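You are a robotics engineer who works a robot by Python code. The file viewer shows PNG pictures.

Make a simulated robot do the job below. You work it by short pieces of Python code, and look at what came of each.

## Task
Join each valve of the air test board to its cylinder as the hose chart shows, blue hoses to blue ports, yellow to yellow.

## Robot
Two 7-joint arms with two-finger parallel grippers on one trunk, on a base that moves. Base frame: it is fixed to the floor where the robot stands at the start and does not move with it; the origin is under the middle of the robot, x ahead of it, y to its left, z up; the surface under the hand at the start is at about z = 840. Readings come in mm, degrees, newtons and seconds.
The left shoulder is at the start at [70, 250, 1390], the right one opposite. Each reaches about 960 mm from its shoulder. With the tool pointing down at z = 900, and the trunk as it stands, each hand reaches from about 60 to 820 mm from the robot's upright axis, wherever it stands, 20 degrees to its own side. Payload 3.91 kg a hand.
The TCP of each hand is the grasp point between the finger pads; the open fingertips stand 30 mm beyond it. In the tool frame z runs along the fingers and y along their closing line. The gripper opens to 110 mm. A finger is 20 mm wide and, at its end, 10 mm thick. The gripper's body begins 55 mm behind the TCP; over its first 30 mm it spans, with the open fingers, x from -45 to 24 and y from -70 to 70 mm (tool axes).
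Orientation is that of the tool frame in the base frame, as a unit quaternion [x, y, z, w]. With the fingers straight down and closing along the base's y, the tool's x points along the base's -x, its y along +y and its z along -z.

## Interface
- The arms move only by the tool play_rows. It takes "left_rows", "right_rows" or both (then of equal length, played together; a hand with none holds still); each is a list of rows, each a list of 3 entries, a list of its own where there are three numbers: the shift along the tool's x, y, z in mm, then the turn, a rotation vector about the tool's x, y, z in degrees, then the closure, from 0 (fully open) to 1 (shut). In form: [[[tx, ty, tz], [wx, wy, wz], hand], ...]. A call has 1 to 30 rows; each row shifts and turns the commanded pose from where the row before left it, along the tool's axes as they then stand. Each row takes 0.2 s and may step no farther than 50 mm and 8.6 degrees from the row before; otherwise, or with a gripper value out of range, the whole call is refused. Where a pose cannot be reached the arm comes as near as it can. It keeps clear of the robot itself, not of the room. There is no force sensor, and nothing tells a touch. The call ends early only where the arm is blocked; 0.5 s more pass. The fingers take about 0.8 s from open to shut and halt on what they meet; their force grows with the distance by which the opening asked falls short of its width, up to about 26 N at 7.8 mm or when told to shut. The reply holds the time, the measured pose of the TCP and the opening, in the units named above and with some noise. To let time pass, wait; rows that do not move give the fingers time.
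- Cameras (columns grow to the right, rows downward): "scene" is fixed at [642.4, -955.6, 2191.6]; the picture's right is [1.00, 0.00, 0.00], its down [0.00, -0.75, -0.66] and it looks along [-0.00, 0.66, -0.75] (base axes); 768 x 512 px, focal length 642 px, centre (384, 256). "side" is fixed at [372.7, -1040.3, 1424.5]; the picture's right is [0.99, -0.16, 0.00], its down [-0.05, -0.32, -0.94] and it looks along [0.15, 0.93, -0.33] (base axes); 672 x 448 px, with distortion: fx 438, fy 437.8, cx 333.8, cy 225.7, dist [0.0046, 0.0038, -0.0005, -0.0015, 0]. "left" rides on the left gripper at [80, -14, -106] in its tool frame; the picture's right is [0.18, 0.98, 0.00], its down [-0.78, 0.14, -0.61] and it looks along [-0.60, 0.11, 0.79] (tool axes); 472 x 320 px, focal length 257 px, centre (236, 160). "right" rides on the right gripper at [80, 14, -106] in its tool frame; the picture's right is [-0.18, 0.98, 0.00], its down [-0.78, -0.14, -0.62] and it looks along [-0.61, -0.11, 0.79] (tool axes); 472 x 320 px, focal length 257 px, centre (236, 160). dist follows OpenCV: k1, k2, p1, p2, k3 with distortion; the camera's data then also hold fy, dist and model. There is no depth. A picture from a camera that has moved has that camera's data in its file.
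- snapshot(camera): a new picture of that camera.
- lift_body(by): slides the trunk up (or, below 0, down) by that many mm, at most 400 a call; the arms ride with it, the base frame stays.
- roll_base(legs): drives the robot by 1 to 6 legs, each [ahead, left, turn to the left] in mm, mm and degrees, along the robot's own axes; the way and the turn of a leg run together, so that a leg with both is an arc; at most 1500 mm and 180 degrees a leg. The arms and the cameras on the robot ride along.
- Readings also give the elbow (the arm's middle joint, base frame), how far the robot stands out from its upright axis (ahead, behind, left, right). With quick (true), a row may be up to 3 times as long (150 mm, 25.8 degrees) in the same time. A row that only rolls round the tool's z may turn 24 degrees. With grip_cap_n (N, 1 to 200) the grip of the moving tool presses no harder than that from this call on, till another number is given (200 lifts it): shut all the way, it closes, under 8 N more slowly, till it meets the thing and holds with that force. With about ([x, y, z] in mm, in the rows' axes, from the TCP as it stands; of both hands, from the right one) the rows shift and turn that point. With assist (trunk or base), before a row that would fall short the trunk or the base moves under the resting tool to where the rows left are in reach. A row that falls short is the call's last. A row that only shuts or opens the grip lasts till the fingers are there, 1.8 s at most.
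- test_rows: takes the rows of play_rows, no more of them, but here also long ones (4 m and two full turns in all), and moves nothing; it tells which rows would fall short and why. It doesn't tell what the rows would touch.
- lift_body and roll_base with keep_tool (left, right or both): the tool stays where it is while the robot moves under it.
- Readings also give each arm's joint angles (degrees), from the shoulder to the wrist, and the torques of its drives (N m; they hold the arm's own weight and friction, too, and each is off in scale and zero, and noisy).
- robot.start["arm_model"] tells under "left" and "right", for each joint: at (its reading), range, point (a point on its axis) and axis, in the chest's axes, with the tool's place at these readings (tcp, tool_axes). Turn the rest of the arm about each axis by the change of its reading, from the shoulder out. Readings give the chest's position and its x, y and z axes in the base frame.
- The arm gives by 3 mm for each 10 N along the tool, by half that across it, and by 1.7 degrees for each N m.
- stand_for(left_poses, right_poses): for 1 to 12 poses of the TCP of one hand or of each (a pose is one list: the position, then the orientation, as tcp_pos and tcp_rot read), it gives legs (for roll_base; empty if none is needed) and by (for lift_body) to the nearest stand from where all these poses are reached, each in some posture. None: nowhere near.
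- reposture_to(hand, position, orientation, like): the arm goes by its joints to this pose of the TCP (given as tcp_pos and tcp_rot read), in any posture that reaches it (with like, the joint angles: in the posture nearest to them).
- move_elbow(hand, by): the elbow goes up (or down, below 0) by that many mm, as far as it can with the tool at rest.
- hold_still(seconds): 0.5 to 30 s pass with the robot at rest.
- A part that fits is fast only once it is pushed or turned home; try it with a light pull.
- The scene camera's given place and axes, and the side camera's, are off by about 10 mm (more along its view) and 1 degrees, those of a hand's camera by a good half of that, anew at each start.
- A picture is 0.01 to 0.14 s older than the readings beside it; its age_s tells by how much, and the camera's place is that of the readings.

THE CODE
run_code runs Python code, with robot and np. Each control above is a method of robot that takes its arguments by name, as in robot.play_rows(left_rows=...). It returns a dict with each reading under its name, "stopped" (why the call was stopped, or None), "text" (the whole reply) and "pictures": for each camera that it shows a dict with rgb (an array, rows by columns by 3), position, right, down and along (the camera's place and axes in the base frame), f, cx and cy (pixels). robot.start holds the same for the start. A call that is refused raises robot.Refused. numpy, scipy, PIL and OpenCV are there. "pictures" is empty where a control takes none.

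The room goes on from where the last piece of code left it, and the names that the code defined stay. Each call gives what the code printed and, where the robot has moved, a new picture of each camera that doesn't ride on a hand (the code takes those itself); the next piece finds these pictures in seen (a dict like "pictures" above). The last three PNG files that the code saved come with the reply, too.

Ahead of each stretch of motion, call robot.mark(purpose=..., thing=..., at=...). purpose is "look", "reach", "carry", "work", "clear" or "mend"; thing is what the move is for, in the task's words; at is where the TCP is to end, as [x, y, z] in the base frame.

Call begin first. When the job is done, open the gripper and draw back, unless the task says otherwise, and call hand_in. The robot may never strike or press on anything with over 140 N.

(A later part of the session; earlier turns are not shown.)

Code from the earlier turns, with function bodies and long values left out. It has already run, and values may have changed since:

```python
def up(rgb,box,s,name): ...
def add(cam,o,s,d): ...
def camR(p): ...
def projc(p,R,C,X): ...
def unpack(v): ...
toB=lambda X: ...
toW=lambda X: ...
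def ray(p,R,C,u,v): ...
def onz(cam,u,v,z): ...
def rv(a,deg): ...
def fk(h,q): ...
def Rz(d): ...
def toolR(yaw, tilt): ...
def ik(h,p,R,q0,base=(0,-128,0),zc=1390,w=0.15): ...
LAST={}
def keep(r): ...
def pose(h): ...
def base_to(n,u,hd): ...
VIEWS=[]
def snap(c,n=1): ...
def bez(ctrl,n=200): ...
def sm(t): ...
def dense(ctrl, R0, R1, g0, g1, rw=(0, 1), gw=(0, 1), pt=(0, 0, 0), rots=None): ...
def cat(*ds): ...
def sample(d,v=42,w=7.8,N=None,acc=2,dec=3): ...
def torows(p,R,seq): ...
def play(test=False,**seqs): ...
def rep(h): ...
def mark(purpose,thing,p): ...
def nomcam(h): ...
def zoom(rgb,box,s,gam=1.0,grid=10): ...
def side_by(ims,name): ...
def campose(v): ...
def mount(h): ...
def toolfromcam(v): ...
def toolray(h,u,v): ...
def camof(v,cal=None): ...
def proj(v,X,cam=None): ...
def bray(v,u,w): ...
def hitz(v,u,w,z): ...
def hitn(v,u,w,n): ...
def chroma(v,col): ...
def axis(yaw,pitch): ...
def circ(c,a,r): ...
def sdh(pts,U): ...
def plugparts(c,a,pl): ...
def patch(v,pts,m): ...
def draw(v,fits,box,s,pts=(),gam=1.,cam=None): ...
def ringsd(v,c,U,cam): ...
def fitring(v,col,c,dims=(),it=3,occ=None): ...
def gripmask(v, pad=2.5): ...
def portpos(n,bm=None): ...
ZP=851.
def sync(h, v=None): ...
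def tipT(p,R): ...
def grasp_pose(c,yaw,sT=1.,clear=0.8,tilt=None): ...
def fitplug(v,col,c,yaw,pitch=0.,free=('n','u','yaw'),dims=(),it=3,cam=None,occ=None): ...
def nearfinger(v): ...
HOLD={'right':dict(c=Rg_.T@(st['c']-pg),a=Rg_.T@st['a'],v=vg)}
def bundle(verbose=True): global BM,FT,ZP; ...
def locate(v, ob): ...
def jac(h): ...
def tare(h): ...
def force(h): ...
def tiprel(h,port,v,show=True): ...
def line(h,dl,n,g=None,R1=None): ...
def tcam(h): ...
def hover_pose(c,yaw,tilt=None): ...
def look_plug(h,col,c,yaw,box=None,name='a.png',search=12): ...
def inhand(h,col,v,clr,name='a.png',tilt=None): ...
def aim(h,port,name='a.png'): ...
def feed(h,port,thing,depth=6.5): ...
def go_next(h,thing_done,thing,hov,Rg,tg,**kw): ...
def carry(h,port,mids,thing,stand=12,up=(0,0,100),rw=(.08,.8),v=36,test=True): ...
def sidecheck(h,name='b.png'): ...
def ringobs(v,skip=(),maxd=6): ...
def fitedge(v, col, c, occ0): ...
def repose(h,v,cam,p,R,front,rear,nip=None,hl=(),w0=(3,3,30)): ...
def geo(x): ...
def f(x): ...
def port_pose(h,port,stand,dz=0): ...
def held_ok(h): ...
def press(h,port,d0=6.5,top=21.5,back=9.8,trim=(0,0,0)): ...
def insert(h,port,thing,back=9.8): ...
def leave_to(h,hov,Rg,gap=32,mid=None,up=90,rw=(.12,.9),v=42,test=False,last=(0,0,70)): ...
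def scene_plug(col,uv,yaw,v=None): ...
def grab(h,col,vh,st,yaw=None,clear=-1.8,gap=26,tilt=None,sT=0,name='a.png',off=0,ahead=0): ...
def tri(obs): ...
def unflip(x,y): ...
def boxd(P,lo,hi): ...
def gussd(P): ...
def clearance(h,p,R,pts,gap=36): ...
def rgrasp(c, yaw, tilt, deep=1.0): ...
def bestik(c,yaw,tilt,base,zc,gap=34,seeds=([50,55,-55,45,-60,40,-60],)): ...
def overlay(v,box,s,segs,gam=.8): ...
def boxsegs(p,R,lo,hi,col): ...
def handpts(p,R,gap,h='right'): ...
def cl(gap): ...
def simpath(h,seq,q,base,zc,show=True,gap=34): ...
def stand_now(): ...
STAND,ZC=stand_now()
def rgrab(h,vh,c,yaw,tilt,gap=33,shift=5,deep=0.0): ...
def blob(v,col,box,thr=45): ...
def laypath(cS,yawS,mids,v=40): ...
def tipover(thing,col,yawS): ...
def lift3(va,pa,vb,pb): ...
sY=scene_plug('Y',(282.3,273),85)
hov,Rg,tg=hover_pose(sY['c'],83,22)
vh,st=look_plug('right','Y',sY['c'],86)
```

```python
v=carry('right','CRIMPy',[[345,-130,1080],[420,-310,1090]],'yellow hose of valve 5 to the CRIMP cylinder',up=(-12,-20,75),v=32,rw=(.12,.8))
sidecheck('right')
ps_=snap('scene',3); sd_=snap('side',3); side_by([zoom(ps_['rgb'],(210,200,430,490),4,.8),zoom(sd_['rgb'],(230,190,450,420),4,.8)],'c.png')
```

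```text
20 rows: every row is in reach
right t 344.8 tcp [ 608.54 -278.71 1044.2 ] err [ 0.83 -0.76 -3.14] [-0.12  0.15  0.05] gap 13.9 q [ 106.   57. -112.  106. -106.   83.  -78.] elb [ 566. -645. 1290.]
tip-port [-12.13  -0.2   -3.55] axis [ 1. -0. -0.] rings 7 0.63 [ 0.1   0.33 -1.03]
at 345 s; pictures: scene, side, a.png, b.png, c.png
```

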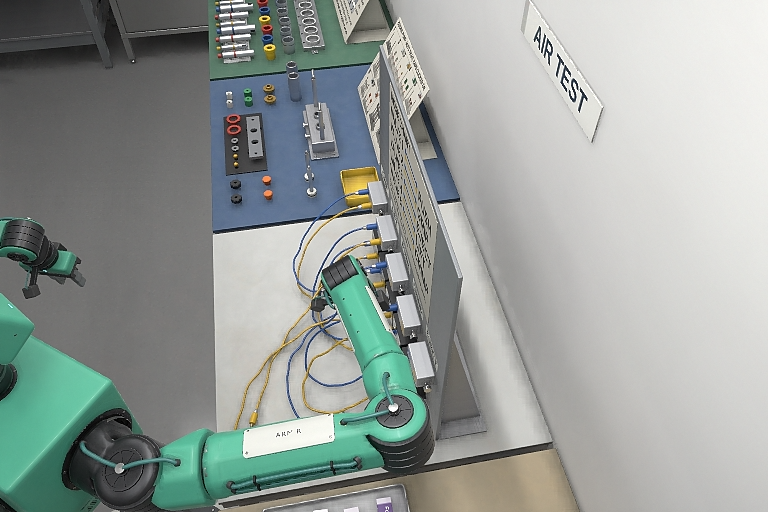

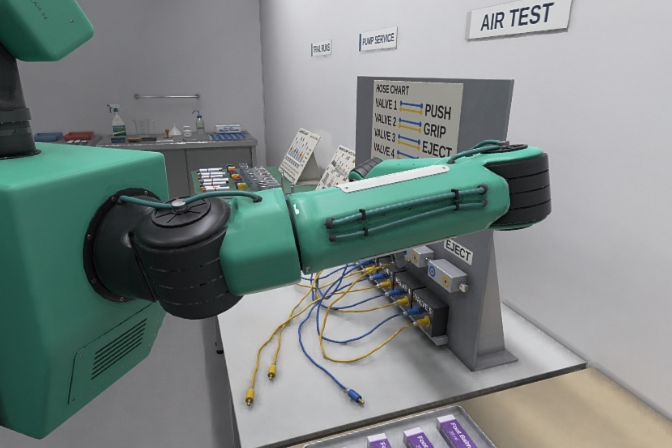

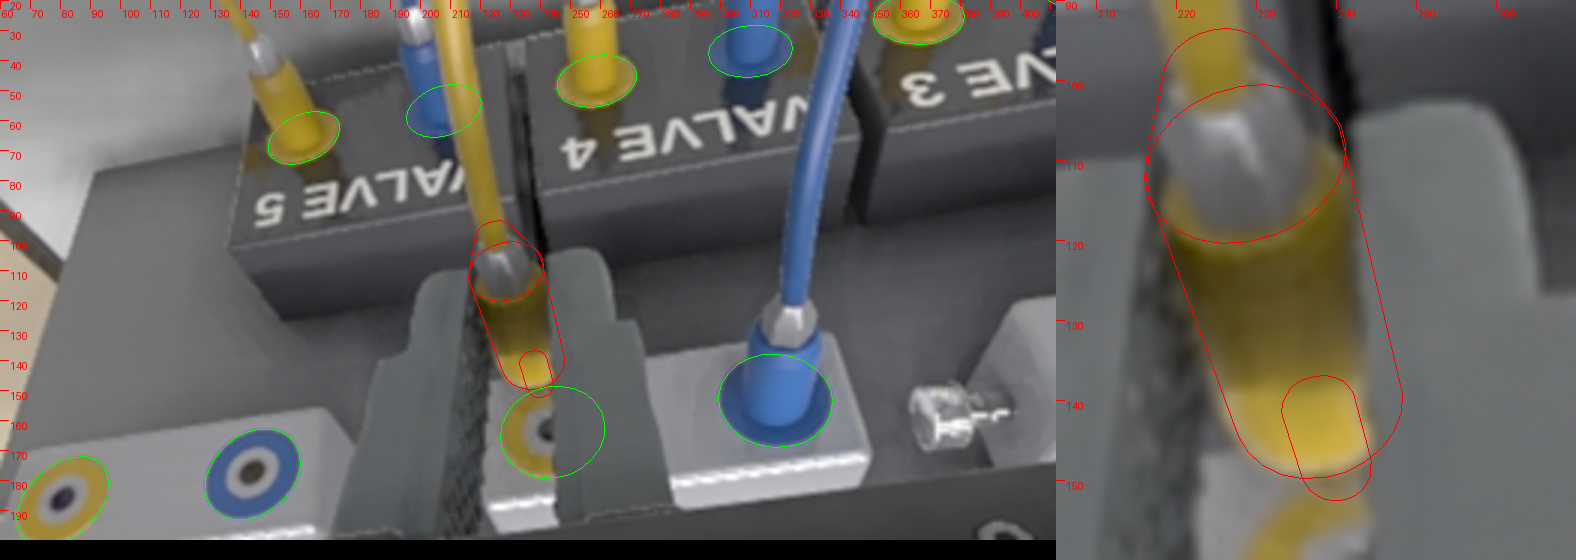

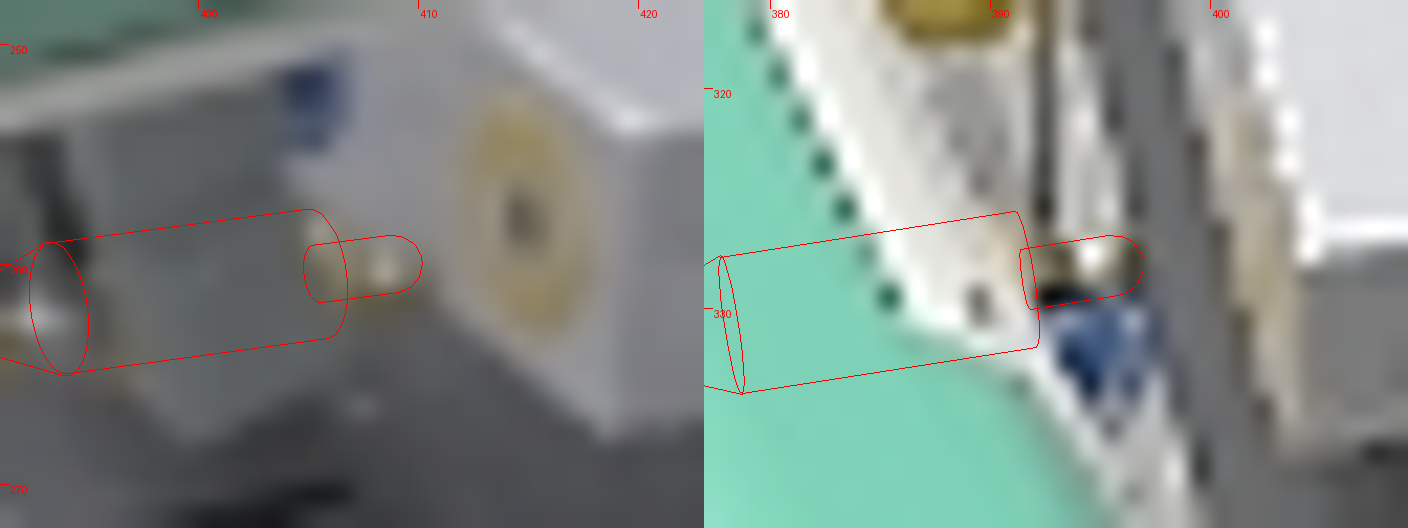

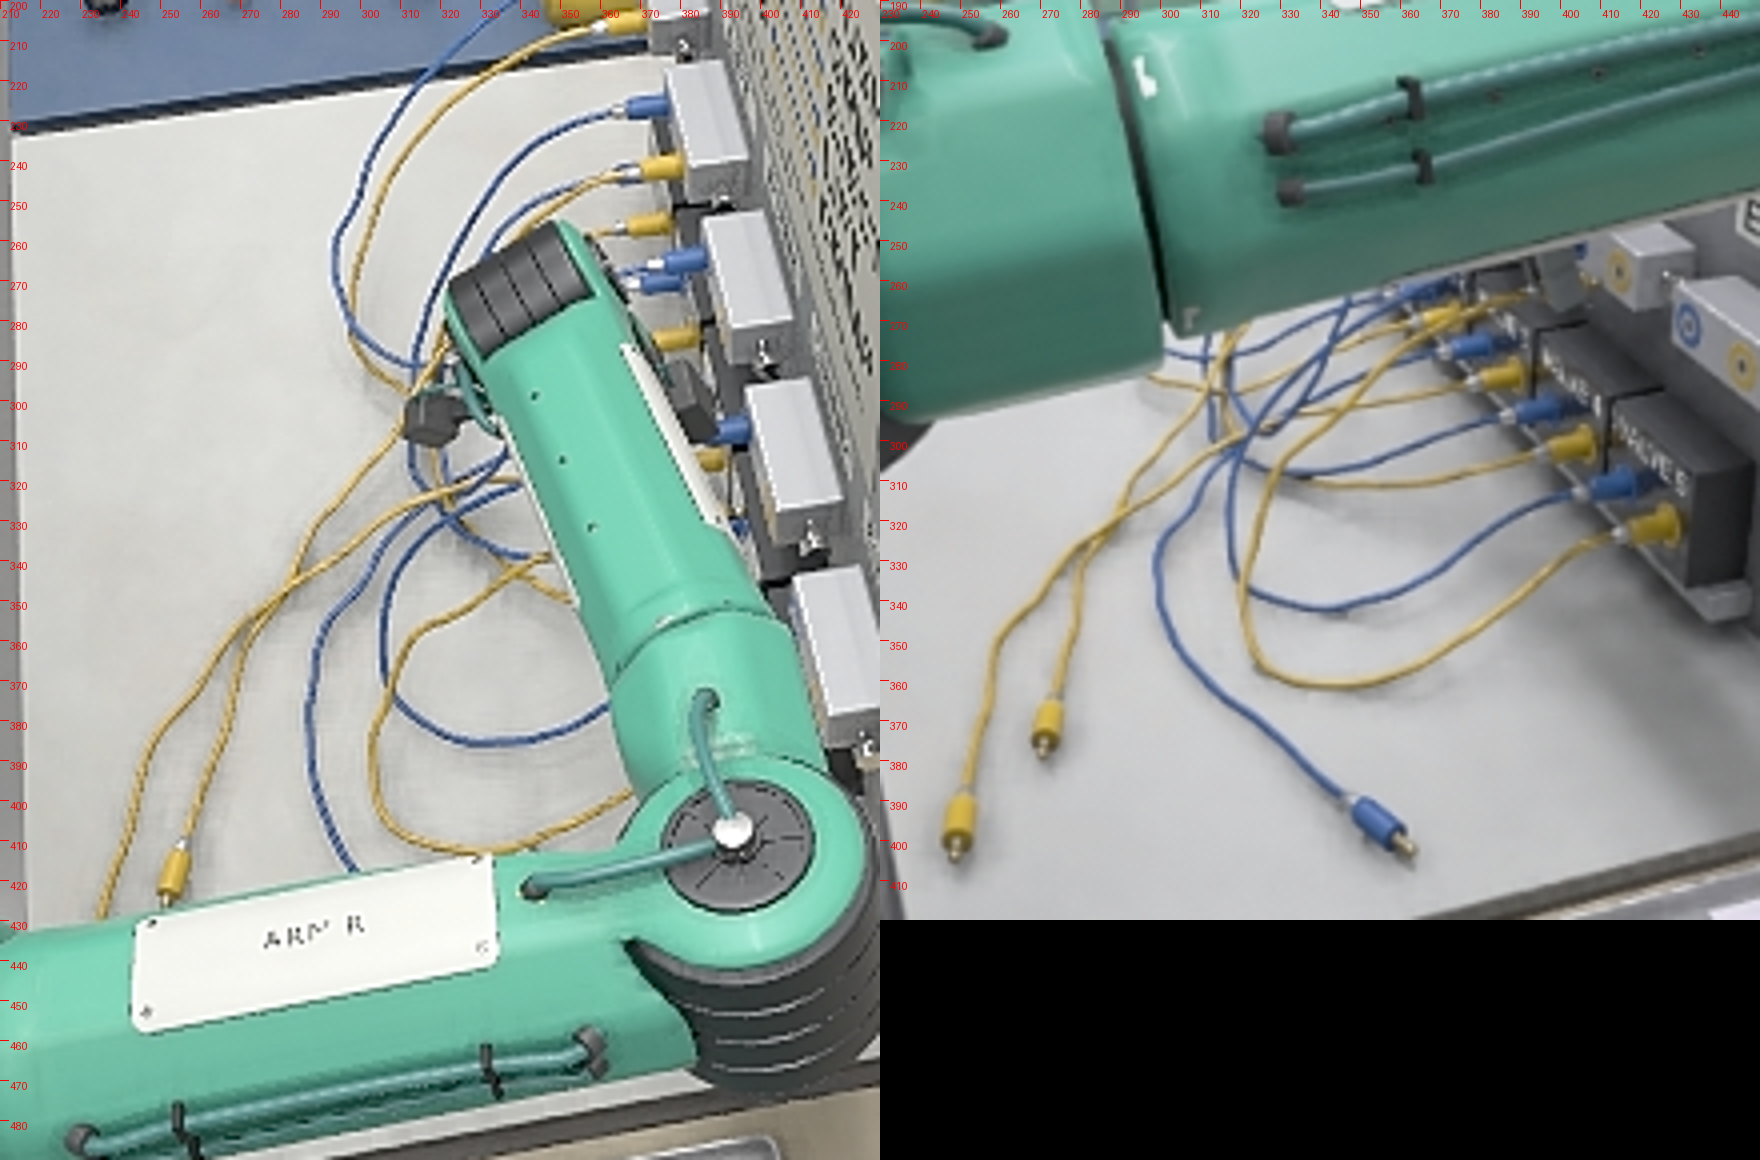

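```python
ok=insert('right','CRIMPy','yellow hose of valve 5 into the CRIMP yellow port')
ps_=snap('scene',4); sd_=snap('side',4)
sY1=fitplug(sd_,'Y',hitz(sd_,250,396,ZP),-98,it=4); sB2=fitplug(sd_,'B',hitz(sd_,355,396,ZP),-70,it=4); sY2=fitplug(sd_,'Y',hitz(sd_,272,371,ZP),-108,it=4)
for s_ in(sY1,sB2,sY2): print(s_['c'],s_['yaw'])
q0_=np.array(LAST['right_joint angles'])
for base_,zc_ in((STAND,ZC),((-75,-330,20),ZC),((-75,-200,0),ZC),((-75,-200,0),1390)):
    print(base_,zc_)
    for nm,(pp,RRr) in dict(Y1=grasp_pose(sY1['c'],-97),B2=grasp_pose(sB2['c'],-68,tilt=22),Y2=grasp_pose(sY2['c'],-106),Ey=port_pose('right','EJECTy',0),Py=port_pose('right','PUSHy',0)).items():
        q_,e_,pts_=ik('right',pp,RRr,np.array([90,45,-115,115,-100,80,0.]),base_,zc_); print('  ',nm,q_.round(),round(e_,1),pts_[[3,5]].round().tolist())
```

```text
right t 345.9 tcp [ 625.58 -278.96 1048.4 ] err [-0.63 -0.9   1.06] [-0.    0.02 -0.04] gap 13.5 q [ 106.   57. -112.  104. -105.   83.  -81.] elb [ 567. -645. 1287.]
tip-port [5.02 0.01 1.14] axis [ 1.   -0.01 -0.  ] rings 6 0.52 [0.89 1.49 0.38]
force [2.27 0.58 1.81]
right t 347.5 tcp [ 632.78 -277.46 1049.7 ] err [3.27 0.62 3.04] [-0.02 -0.45 -0.15] gap 13.5 q [ 107.   57. -113.  103. -105.   82.  -81.] elb [ 568. -645. 1289.]
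tip-port [11.81  0.33  1.28] axis [ 1.   -0.01  0.01] rings 5 0.55 [ 1.03 -0.35 -1.52]
force [-0.86  1.91 -3.  ]
HOME
[ 250.2  -399.75  847.62] -104.87142660267276
[ 436.8  -472.95  847.62] -69.95065497531863
[ 304.77 -342.11  847.62] -109.58302733096392
(np.float64(-66.97666746200542), np.float64(-507.65604105110765), np.float64(50.57201703342946)) 1232.2
   Y1 [  78.   36. -113.  127.  -91.   86.   60.] 0.0 [[549.0, -502.0, 1159.0], [263.0, -298.0, 1040.0]]
   B2 [  72.   67. -104.  129. -114.   93.    6.] 0.0 [[554.0, -713.0, 1175.0], [406.0, -397.0, 1049.0]]
   Y2 [  80.   38. -110.  115.  -85.   86.   54.] 0.0 [[553.0, -511.0, 1171.0], [333.0, -244.0, 1040.0]]
   Ey [  88.   78.  -90.  118. -113.   90.  -88.] 0.0 [[536.0, -776.0, 1230.0], [548.0, -406.0, 1224.0]]
   Py [  98.   39. -105.   84. -104.   84.  -83.] 0.0 [[557.0, -516.0, 1276.0], [550.0, -149.0, 1224.0]]
(-75, -330, 20) 1232.2
   Y1 [  84.   26. -121.  130.  -97.   88.   44.] 0.0 [[473.0, -567.0, 1184.0], [263.0, -298.0, 1040.0]]
   B2 [  81.   53. -111.  123. -117.   91.  -16.] 0.0 [[419.0, -742.0, 1184.0], [406.0, -397.0, 1049.0]]
   Y2 [  85.   24. -117.  117.  -89.   87.   40.] 0.0 [[475.0, -549.0, 1195.0], [333.0, -244.0, 1040.0]]
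   Ey [  95.   54.  -98.  107. -109.   79. -105.] 0.0 [[417.0, -751.0, 1253.0], [548.0, -406.0, 1224.0]]
   Py [  98.   18. -104.   80. -103.   78.  -95.] 0.0 [[473.0, -507.0, 1282.0], [550.0, -149.0, 1224.0]]
(-75, -200, 0) 1232.2
   Y1 [  87.   27. -124.  130. -105.   91.   24.] 0.0 [[358.0, -617.0, 1204.0], [263.0, -298.0, 1040.0]]
   B2 [  82.   45. -110.  114. -120.   87.  -36.] 0.0 [[287.0, -720.0, 1186.0], [406.0, -397.0, 1049.0]]
   Y2 [  88.   20. -121.  117.  -94.   89.   24.] 0.0 [[377.0, -569.0, 1212.0], [333.0, -244.0, 1040.0]]
   Ey [  95.   40.  -98.   94. -105.   72. -122.] 0.0 [[314.0, -691.0, 1257.0], [548.0, -406.0, 1224.0]]
   Py [  96.    7. -101.   76. -102.   74. -107.] 0.0 [[392.0, -481.0, 1274.0], [550.0, -149.0, 1224.0]]
(-75, -200, 0) 1390
   Y1 [  63.   27. -122.  112. -124.   90.   17.] 0.0 [[316.0, -618.0, 1220.0], [263.0, -298.0, 1040.0]]
   B2 [  63.   39. -108.   98. -134.   78.  -37.] 0.0 [[279.0, -689.0, 1240.0], [406.0, -397.0, 1049.0]]
   Y2 [  66.   19. -118.  100. -113.   88.   18.] 0.0 [[343.0, -564.0, 1227.0], [333.0, -244.0, 1040.0]]
   Ey [  79.   37.  -99.   89. -118.   62. -119.] 0.0 [[319.0, -678.0, 1328.0], [548.0, -406.0, 1224.0]]
   Py [  81.    5. -103.   70. -116.   67. -106.] 0.0 [[390.0, -468.0, 1325.0], [550.0, -149.0, 1224.0]]
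at 347 s; pictures: scene, side, c.png
```

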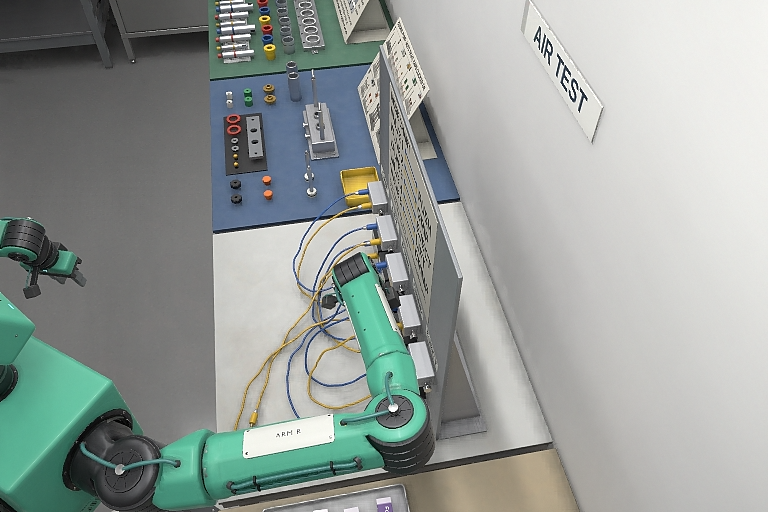

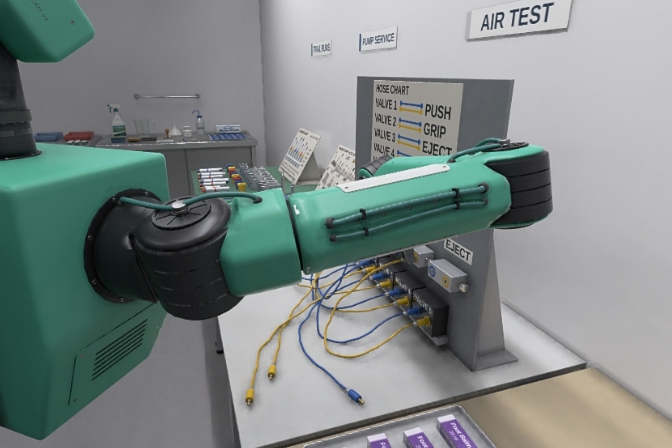

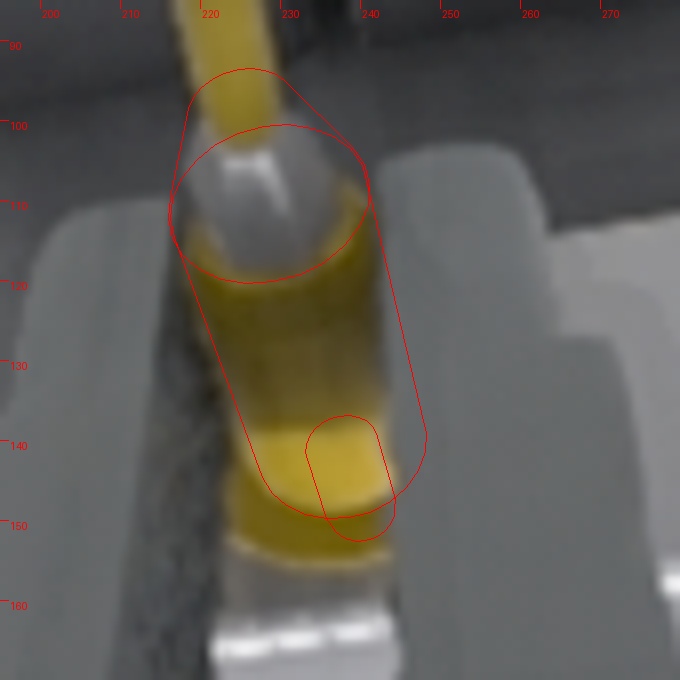

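```python
sB=scene_plug('B',(318.5,458.5),-70,v=VIEWS[[w['id'] for w in VIEWS if w['cam']=='scene'][-2]]) if False else sB2
c_=np.array([438,-469,ZP])
hov,Rg,tg=hover_pose(c_,-70,22)
go_next('right','yellow plug in the CRIMP port','free end of the blue hose of valve 3',hov,Rg,tg,gap=32,mid=[[470,-420,1130]],up=80,last=(0,-5,80))
vh,st=look_plug('right','B',c_,-70)
sd_=snap('side',4); zoom(sd_['rgb'],(360,220,470,340),8,.7).save('b.png')
```

```text
14 rows: every row is in reach
right t 348.0 tcp [ 629.88 -277.73 1046.6 ] err [ 0.37  0.35 -0.06] [-0.03 -0.34 -0.04] gap 28.7 q [ 107.   57. -113.  104. -105.   82.  -81.] elb [ 568. -646. 1292.]
right t 351.3 tcp [ 431.06 -452.36  920.  ] err [-0.7  -0.5   1.87] [ 0.32 -0.5  -0.28] gap 32.6 q [  95.   64. -121.  132. -104.   90.   11.] elb [ 566. -692. 1239.]
plug [ 436.3  -467.45  847.62] -70.7 0.13
at 351 s; pictures: scene, side, a.png, b.png
```

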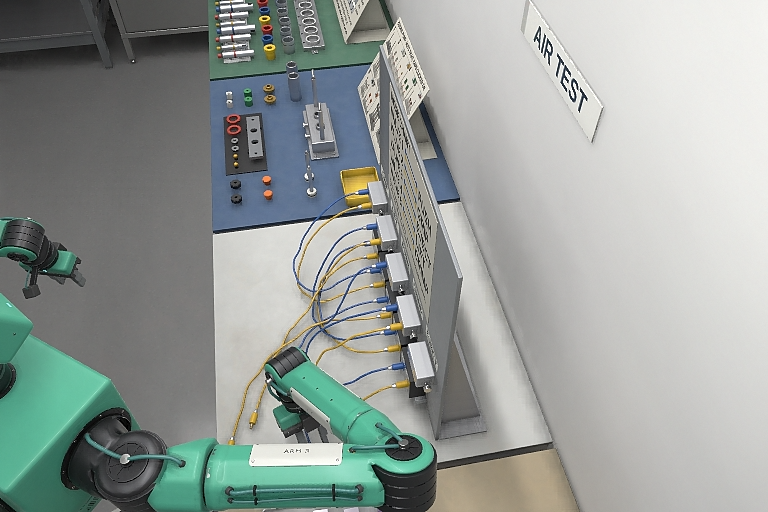

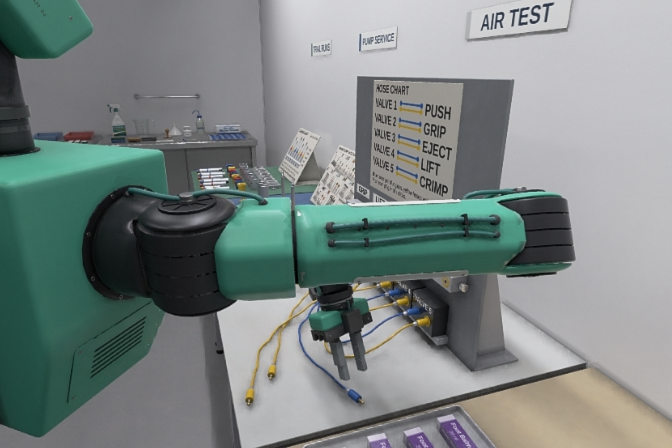

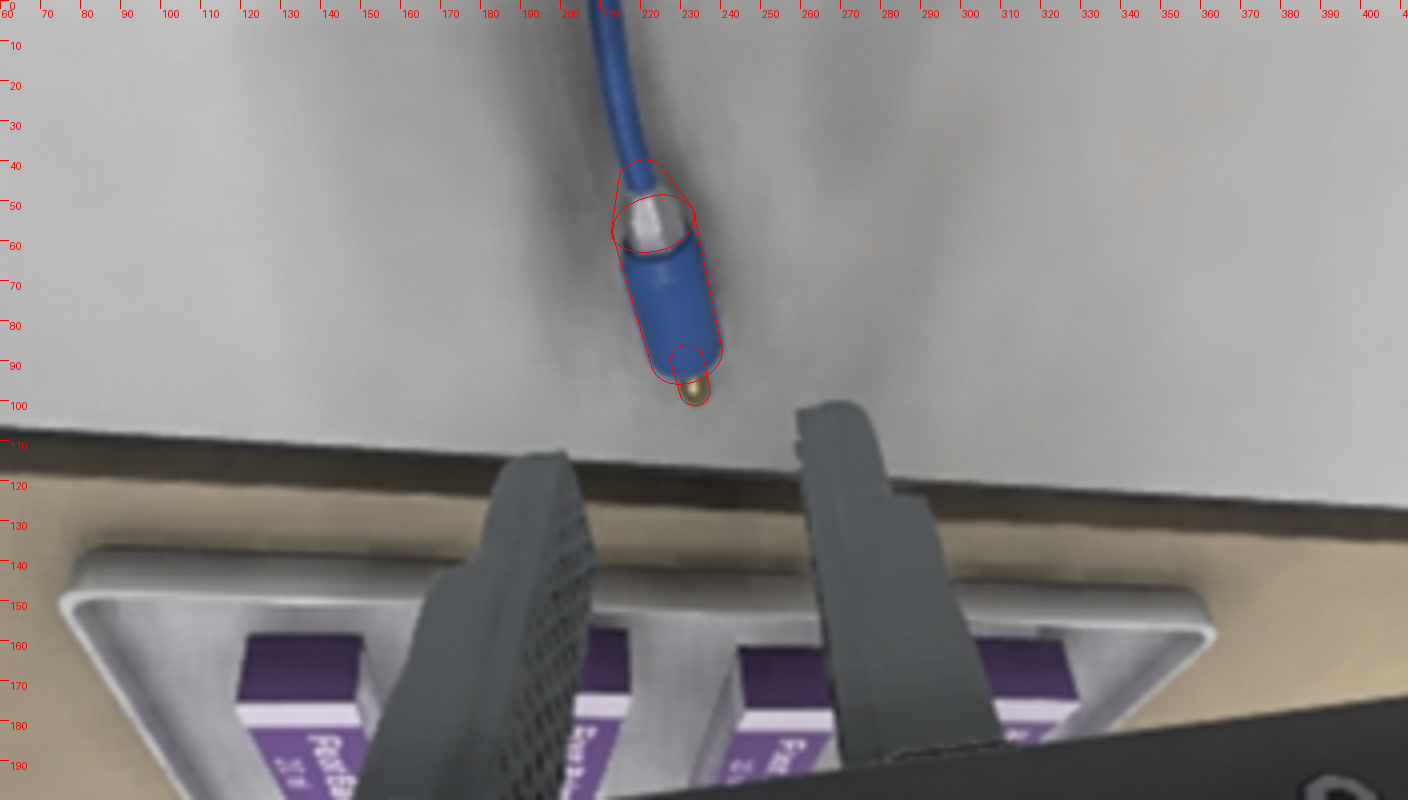

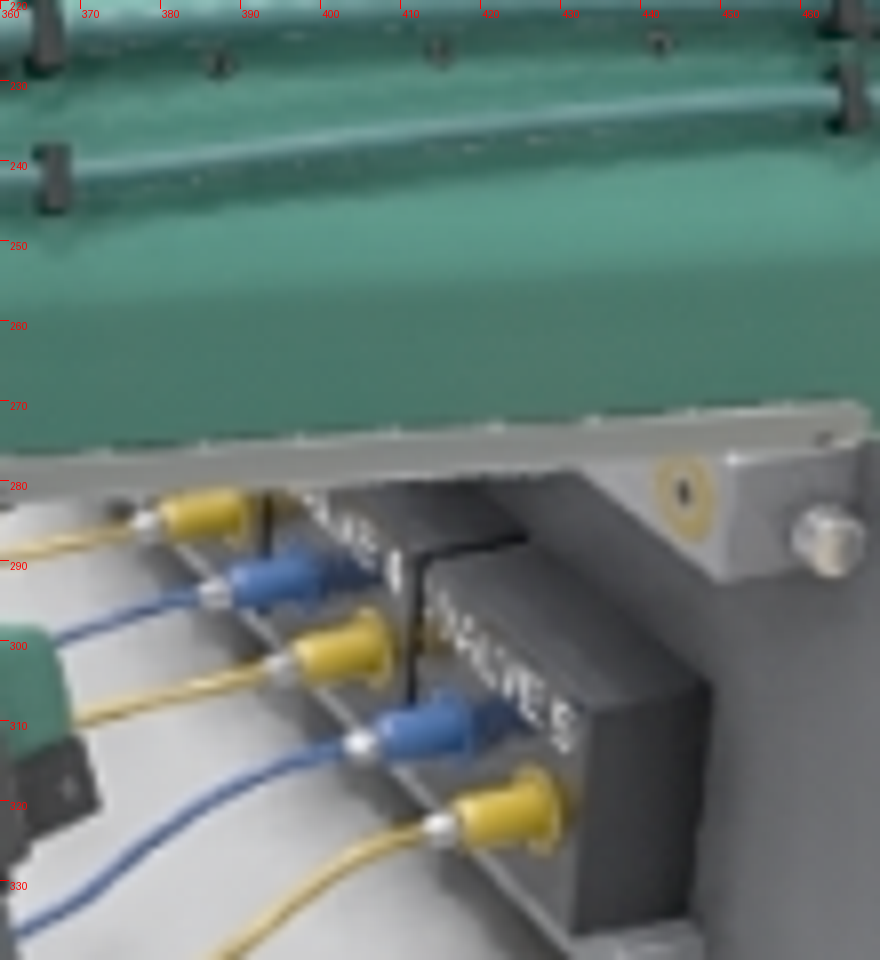

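```python
v=grab('right','B',vh,st,sT=0,tilt=22,clear=-1.4); print(held_ok('right'))
```

```text
right t 353.1 tcp [ 433.18 -454.08  872.3 ] err [1.2  2.28 1.37] [0.03 0.06 0.42] gap 14.0 q [  89.   62. -123.  128. -109.   86.   11.] elb [ 567. -675. 1216.]
force [-0.1  -0.46 -7.17] [-2.52  0.58 -1.45 -0.61 -0.04 -0.51  0.11] corner over table -1.05
in hand [-1.07 -0.04 26.29] yaw off -0.3 rms 0.12
False
at 353 s; pictures: scene, side, a.png
```

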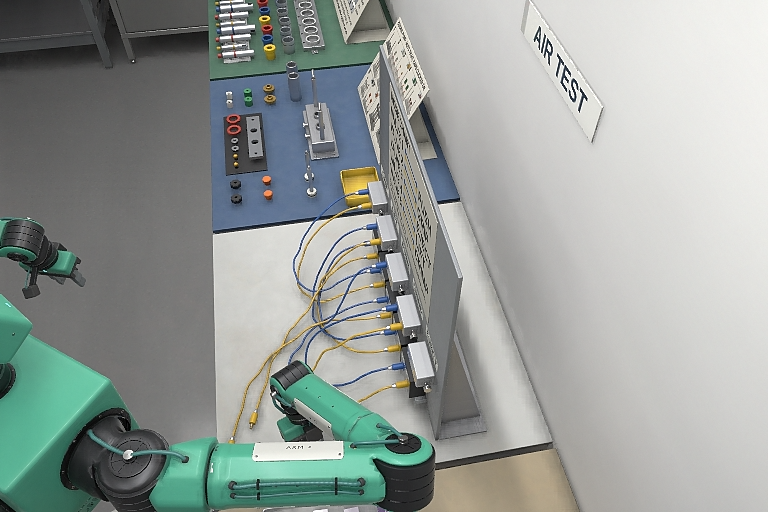

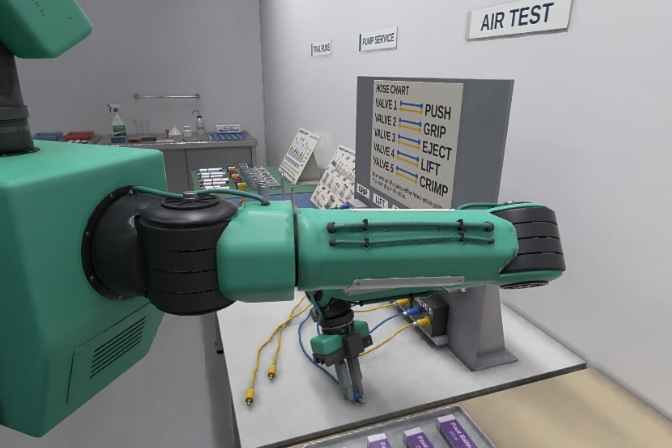

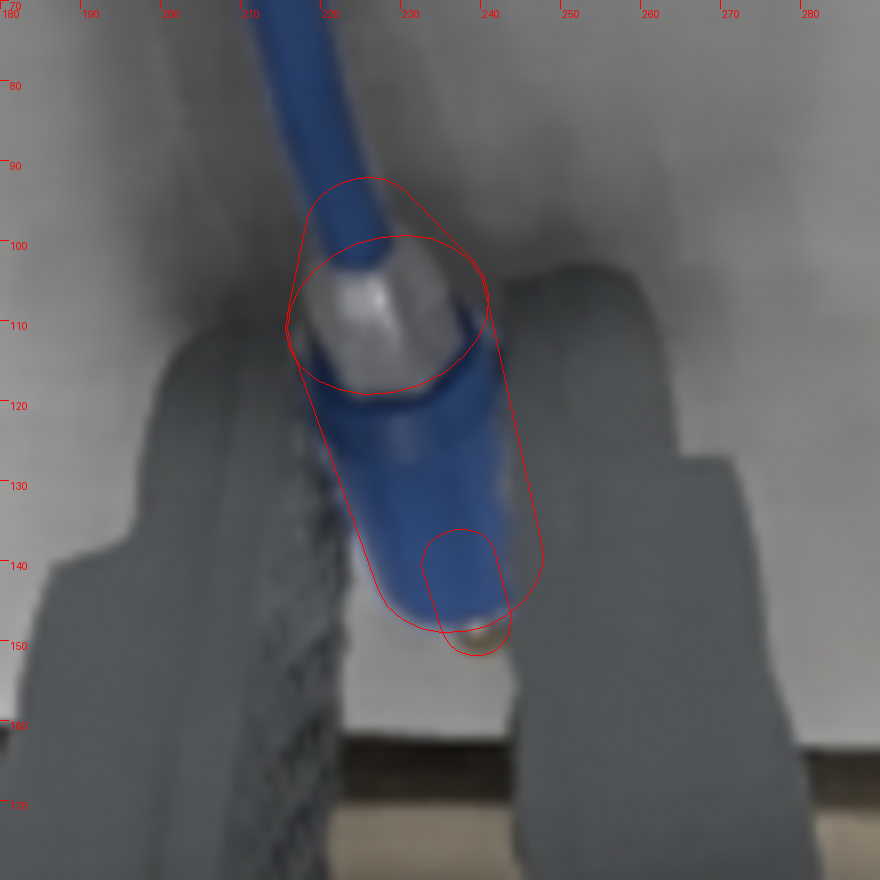

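```python
HOLD['right']['c']=np.array([-1.6,0,26.8])
v=carry('right','EJECTb',[[360,-370,1140],[470,-340,1140]],'blue hose of valve 3 to the EJECT cylinder',up=(-20,20,90),v=30,rw=(.2,.8))
sidecheck('right')
ps_=snap('scene',3); sd_=snap('side',3); side_by([zoom(ps_['rgb'],(210,200,430,490),4,.8),zoom(sd_['rgb'],(230,190,450,420),4,.8)],'c.png')
```

```text
18 rows: every row is in reach
right t 357.1 tcp [ 610.61 -352.26 1042.2 ] err [ 3.04  1.74 -5.41] [-0.36  0.06  0.01] gap 14.0 q [ 108.   68. -113.  115. -108.   84.  -81.] elb [ 555. -718. 1276.]
tip-port [-10.23   1.45  -4.86] axis [ 1.   -0.01 -0.  ] rings 4 0.34 [-0.82 -0.86  0.26]
at 357 s; pictures: scene, side, a.png, b.png, c.png
```

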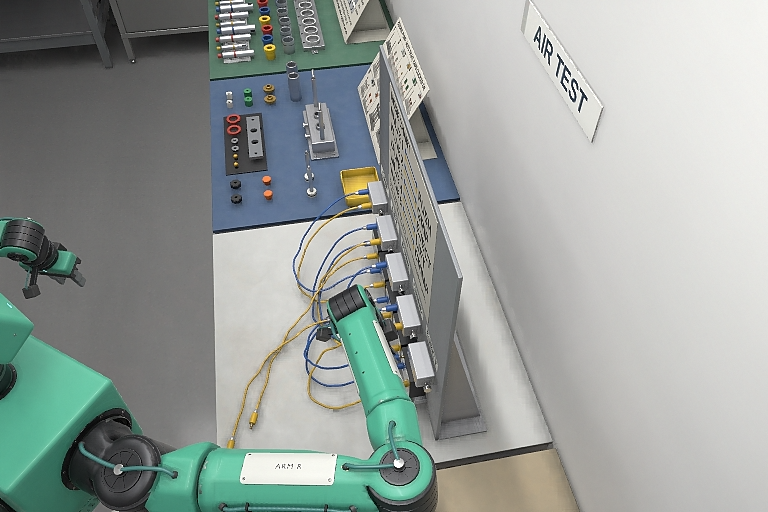

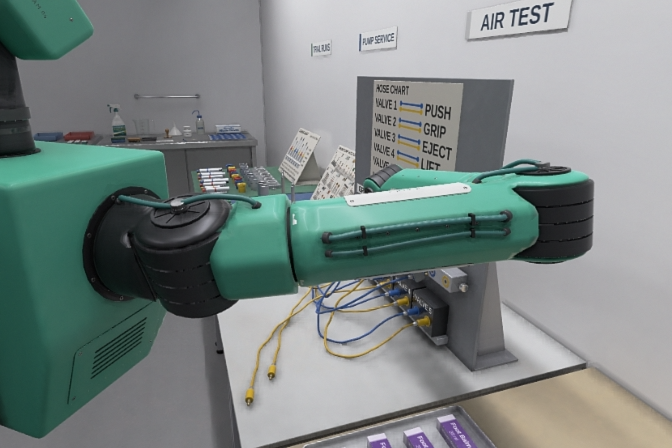

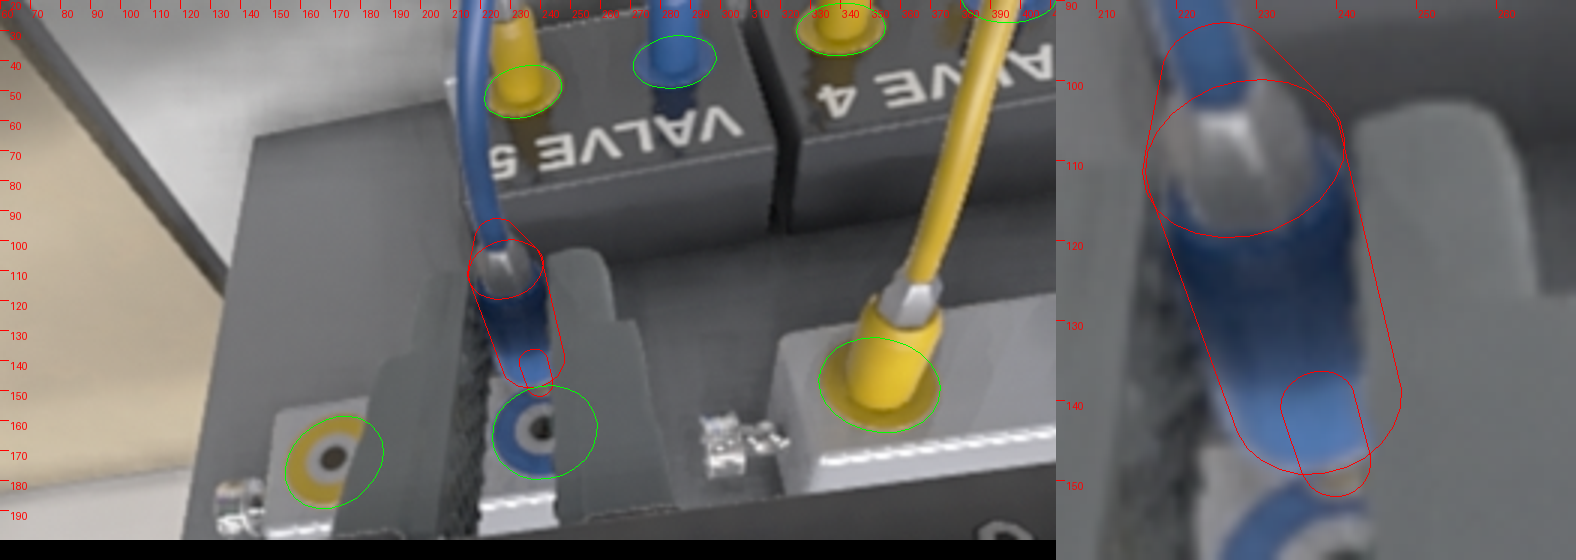

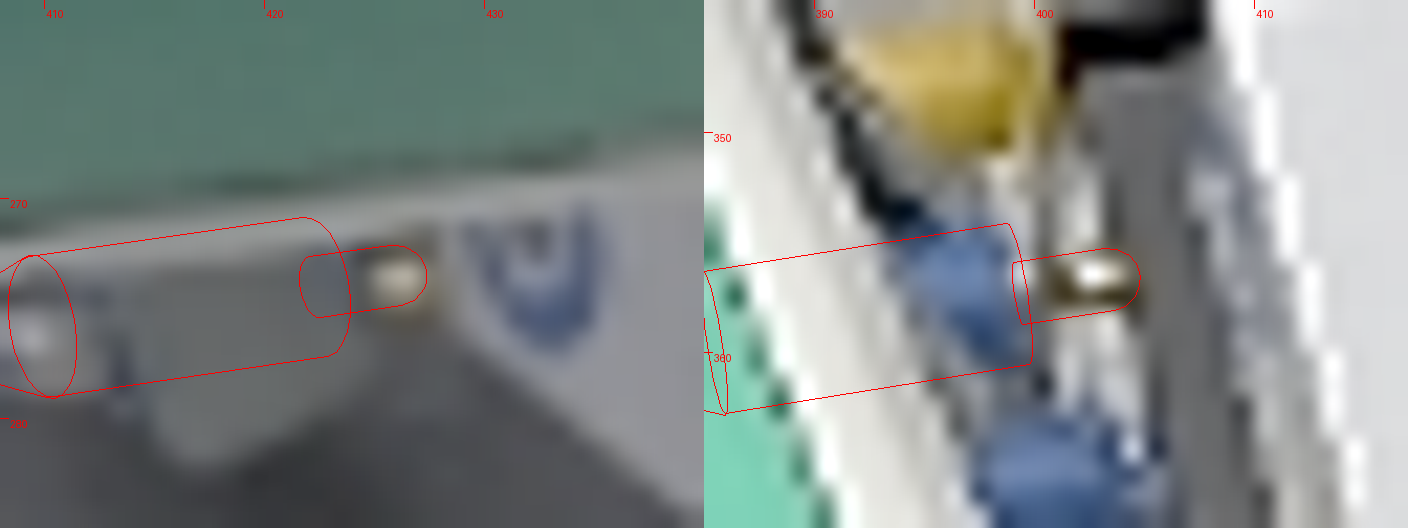

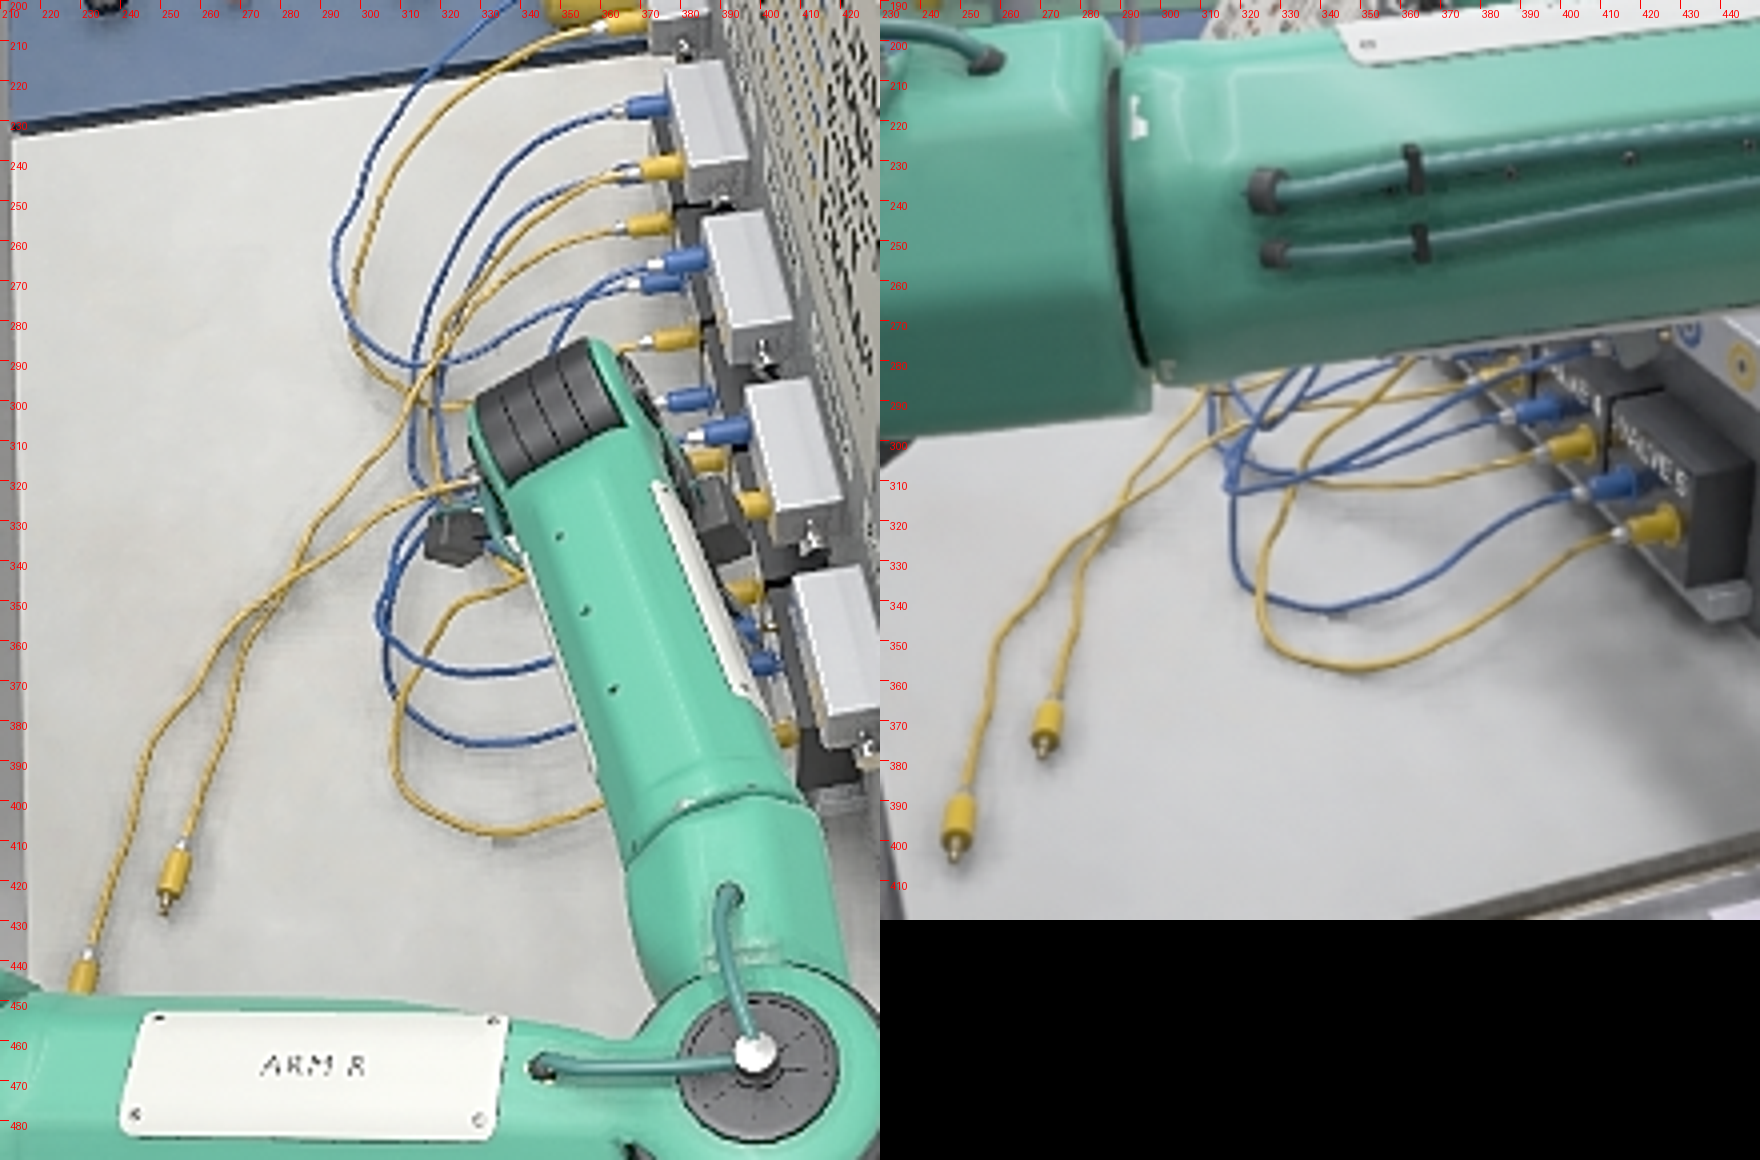

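```python
ok=insert('right','EJECTb','blue hose of valve 3 into the EJECT blue port')
sd_=snap('side',4); sY1=fitplug(sd_,'Y',hitz(sd_,250,396,ZP),-100,it=4); print(sY1['c'],sY1['yaw'])
```

```text
right t 358.4 tcp [ 626.22 -354.17 1051.4 ] err [ 0.15 -0.07  3.79] [0.09 0.47 0.32] gap 14.0 q [ 108.   69. -112.  113. -108.   84.  -84.] elb [ 555. -725. 1273.]
tip-port [4.4  0.27 1.42] axis [ 1.    0.   -0.01] rings 5 0.45 [-0.1  -0.56  0.23]
force [3.05 1.99 1.42]
right t 360.0 tcp [ 631.95 -354.02 1050.  ] err [2.58 0.23 3.24] [0.16 0.01 0.34] gap 14.0 q [ 108.   69. -112.  112. -108.   84.  -85.] elb [ 556. -724. 1275.]
tip-port [11.33  0.34  1.44] axis [ 1.  0. -0.] rings 3 0.52 [ 0.   -0.38 -0.6 ]
force [-3.19 -0.33  1.  ]
HOME
[ 250.   -399.49  847.62] -104.74580110585316
at 360 s; pictures: scene, side, c.png
```

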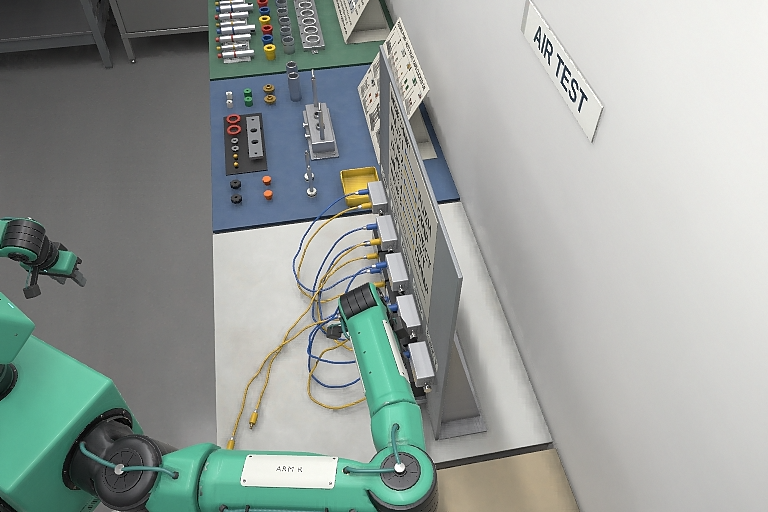

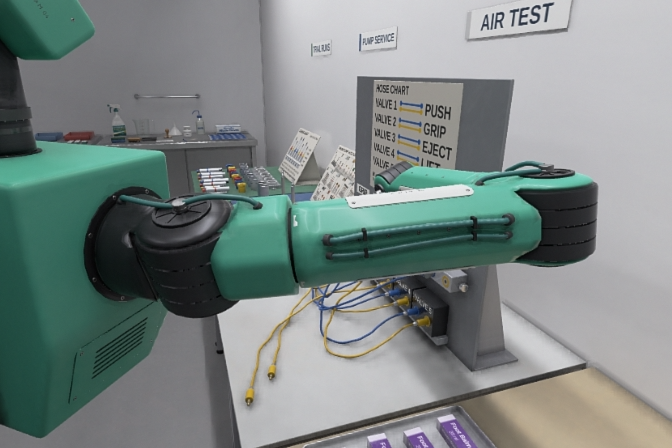

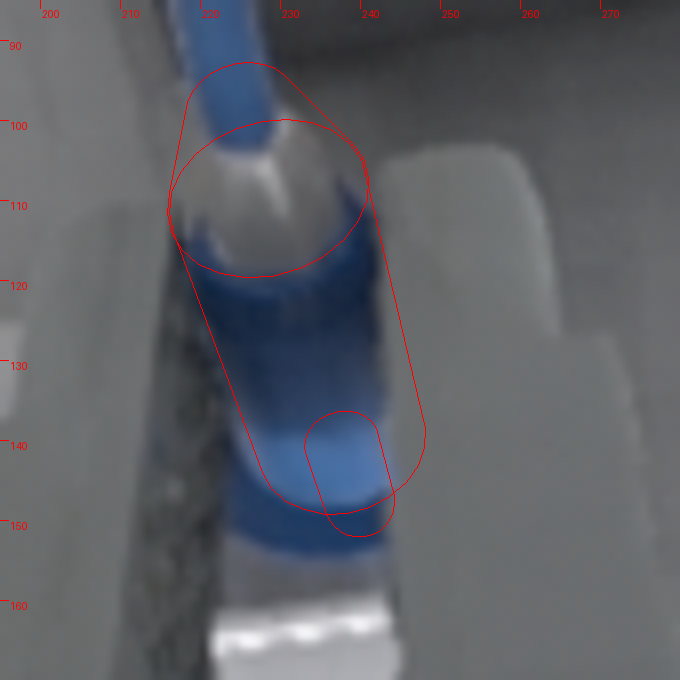

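```python
c_=np.array([249.,-400,ZP])
hov,Rg,tg=hover_pose(c_,-102)
kw_=dict(gap=32,mid=[[430,-330,1130],[290,-340,1060]],up=80,last=(5,8,60))
sq=leave_to('right',hov,Rg,**kw_); o=simpath('right',sq,np.array(LAST['right_joint angles']),STAND,ZC,show=False); print(max(x[0][3] for x in o),max(x[0][5] for x in o))
go_next('right','blue plug in the EJECT port','free end of the yellow hose of valve 3',hov,Rg,tg,**kw_)
vh,st=look_plug('right','Y',c_,-102)
```

```text
130.13696360075537 98.6417848971433
18 rows: every row is in reach
right t 360.7 tcp [ 629.19 -354.63 1050.7 ] err [-0.18 -0.37  3.94] [0.16 0.01 0.34] gap 27.7 q [ 108.   69. -112.  112. -108.   84.  -85.] elb [ 556. -724. 1275.]
right t 365.4 tcp [ 255.68 -381.2   920.2 ] err [ 2.3  -1.82  2.45] [ 0.26 -0.03  0.45] gap 31.6 q [  95.   34. -122.  130.  -80.   77.   62.] elb [ 550. -483. 1249.]
plug [ 248.02 -402.62  847.62] -105.4 0.1
at 365 s; pictures: scene, side, a.png
```

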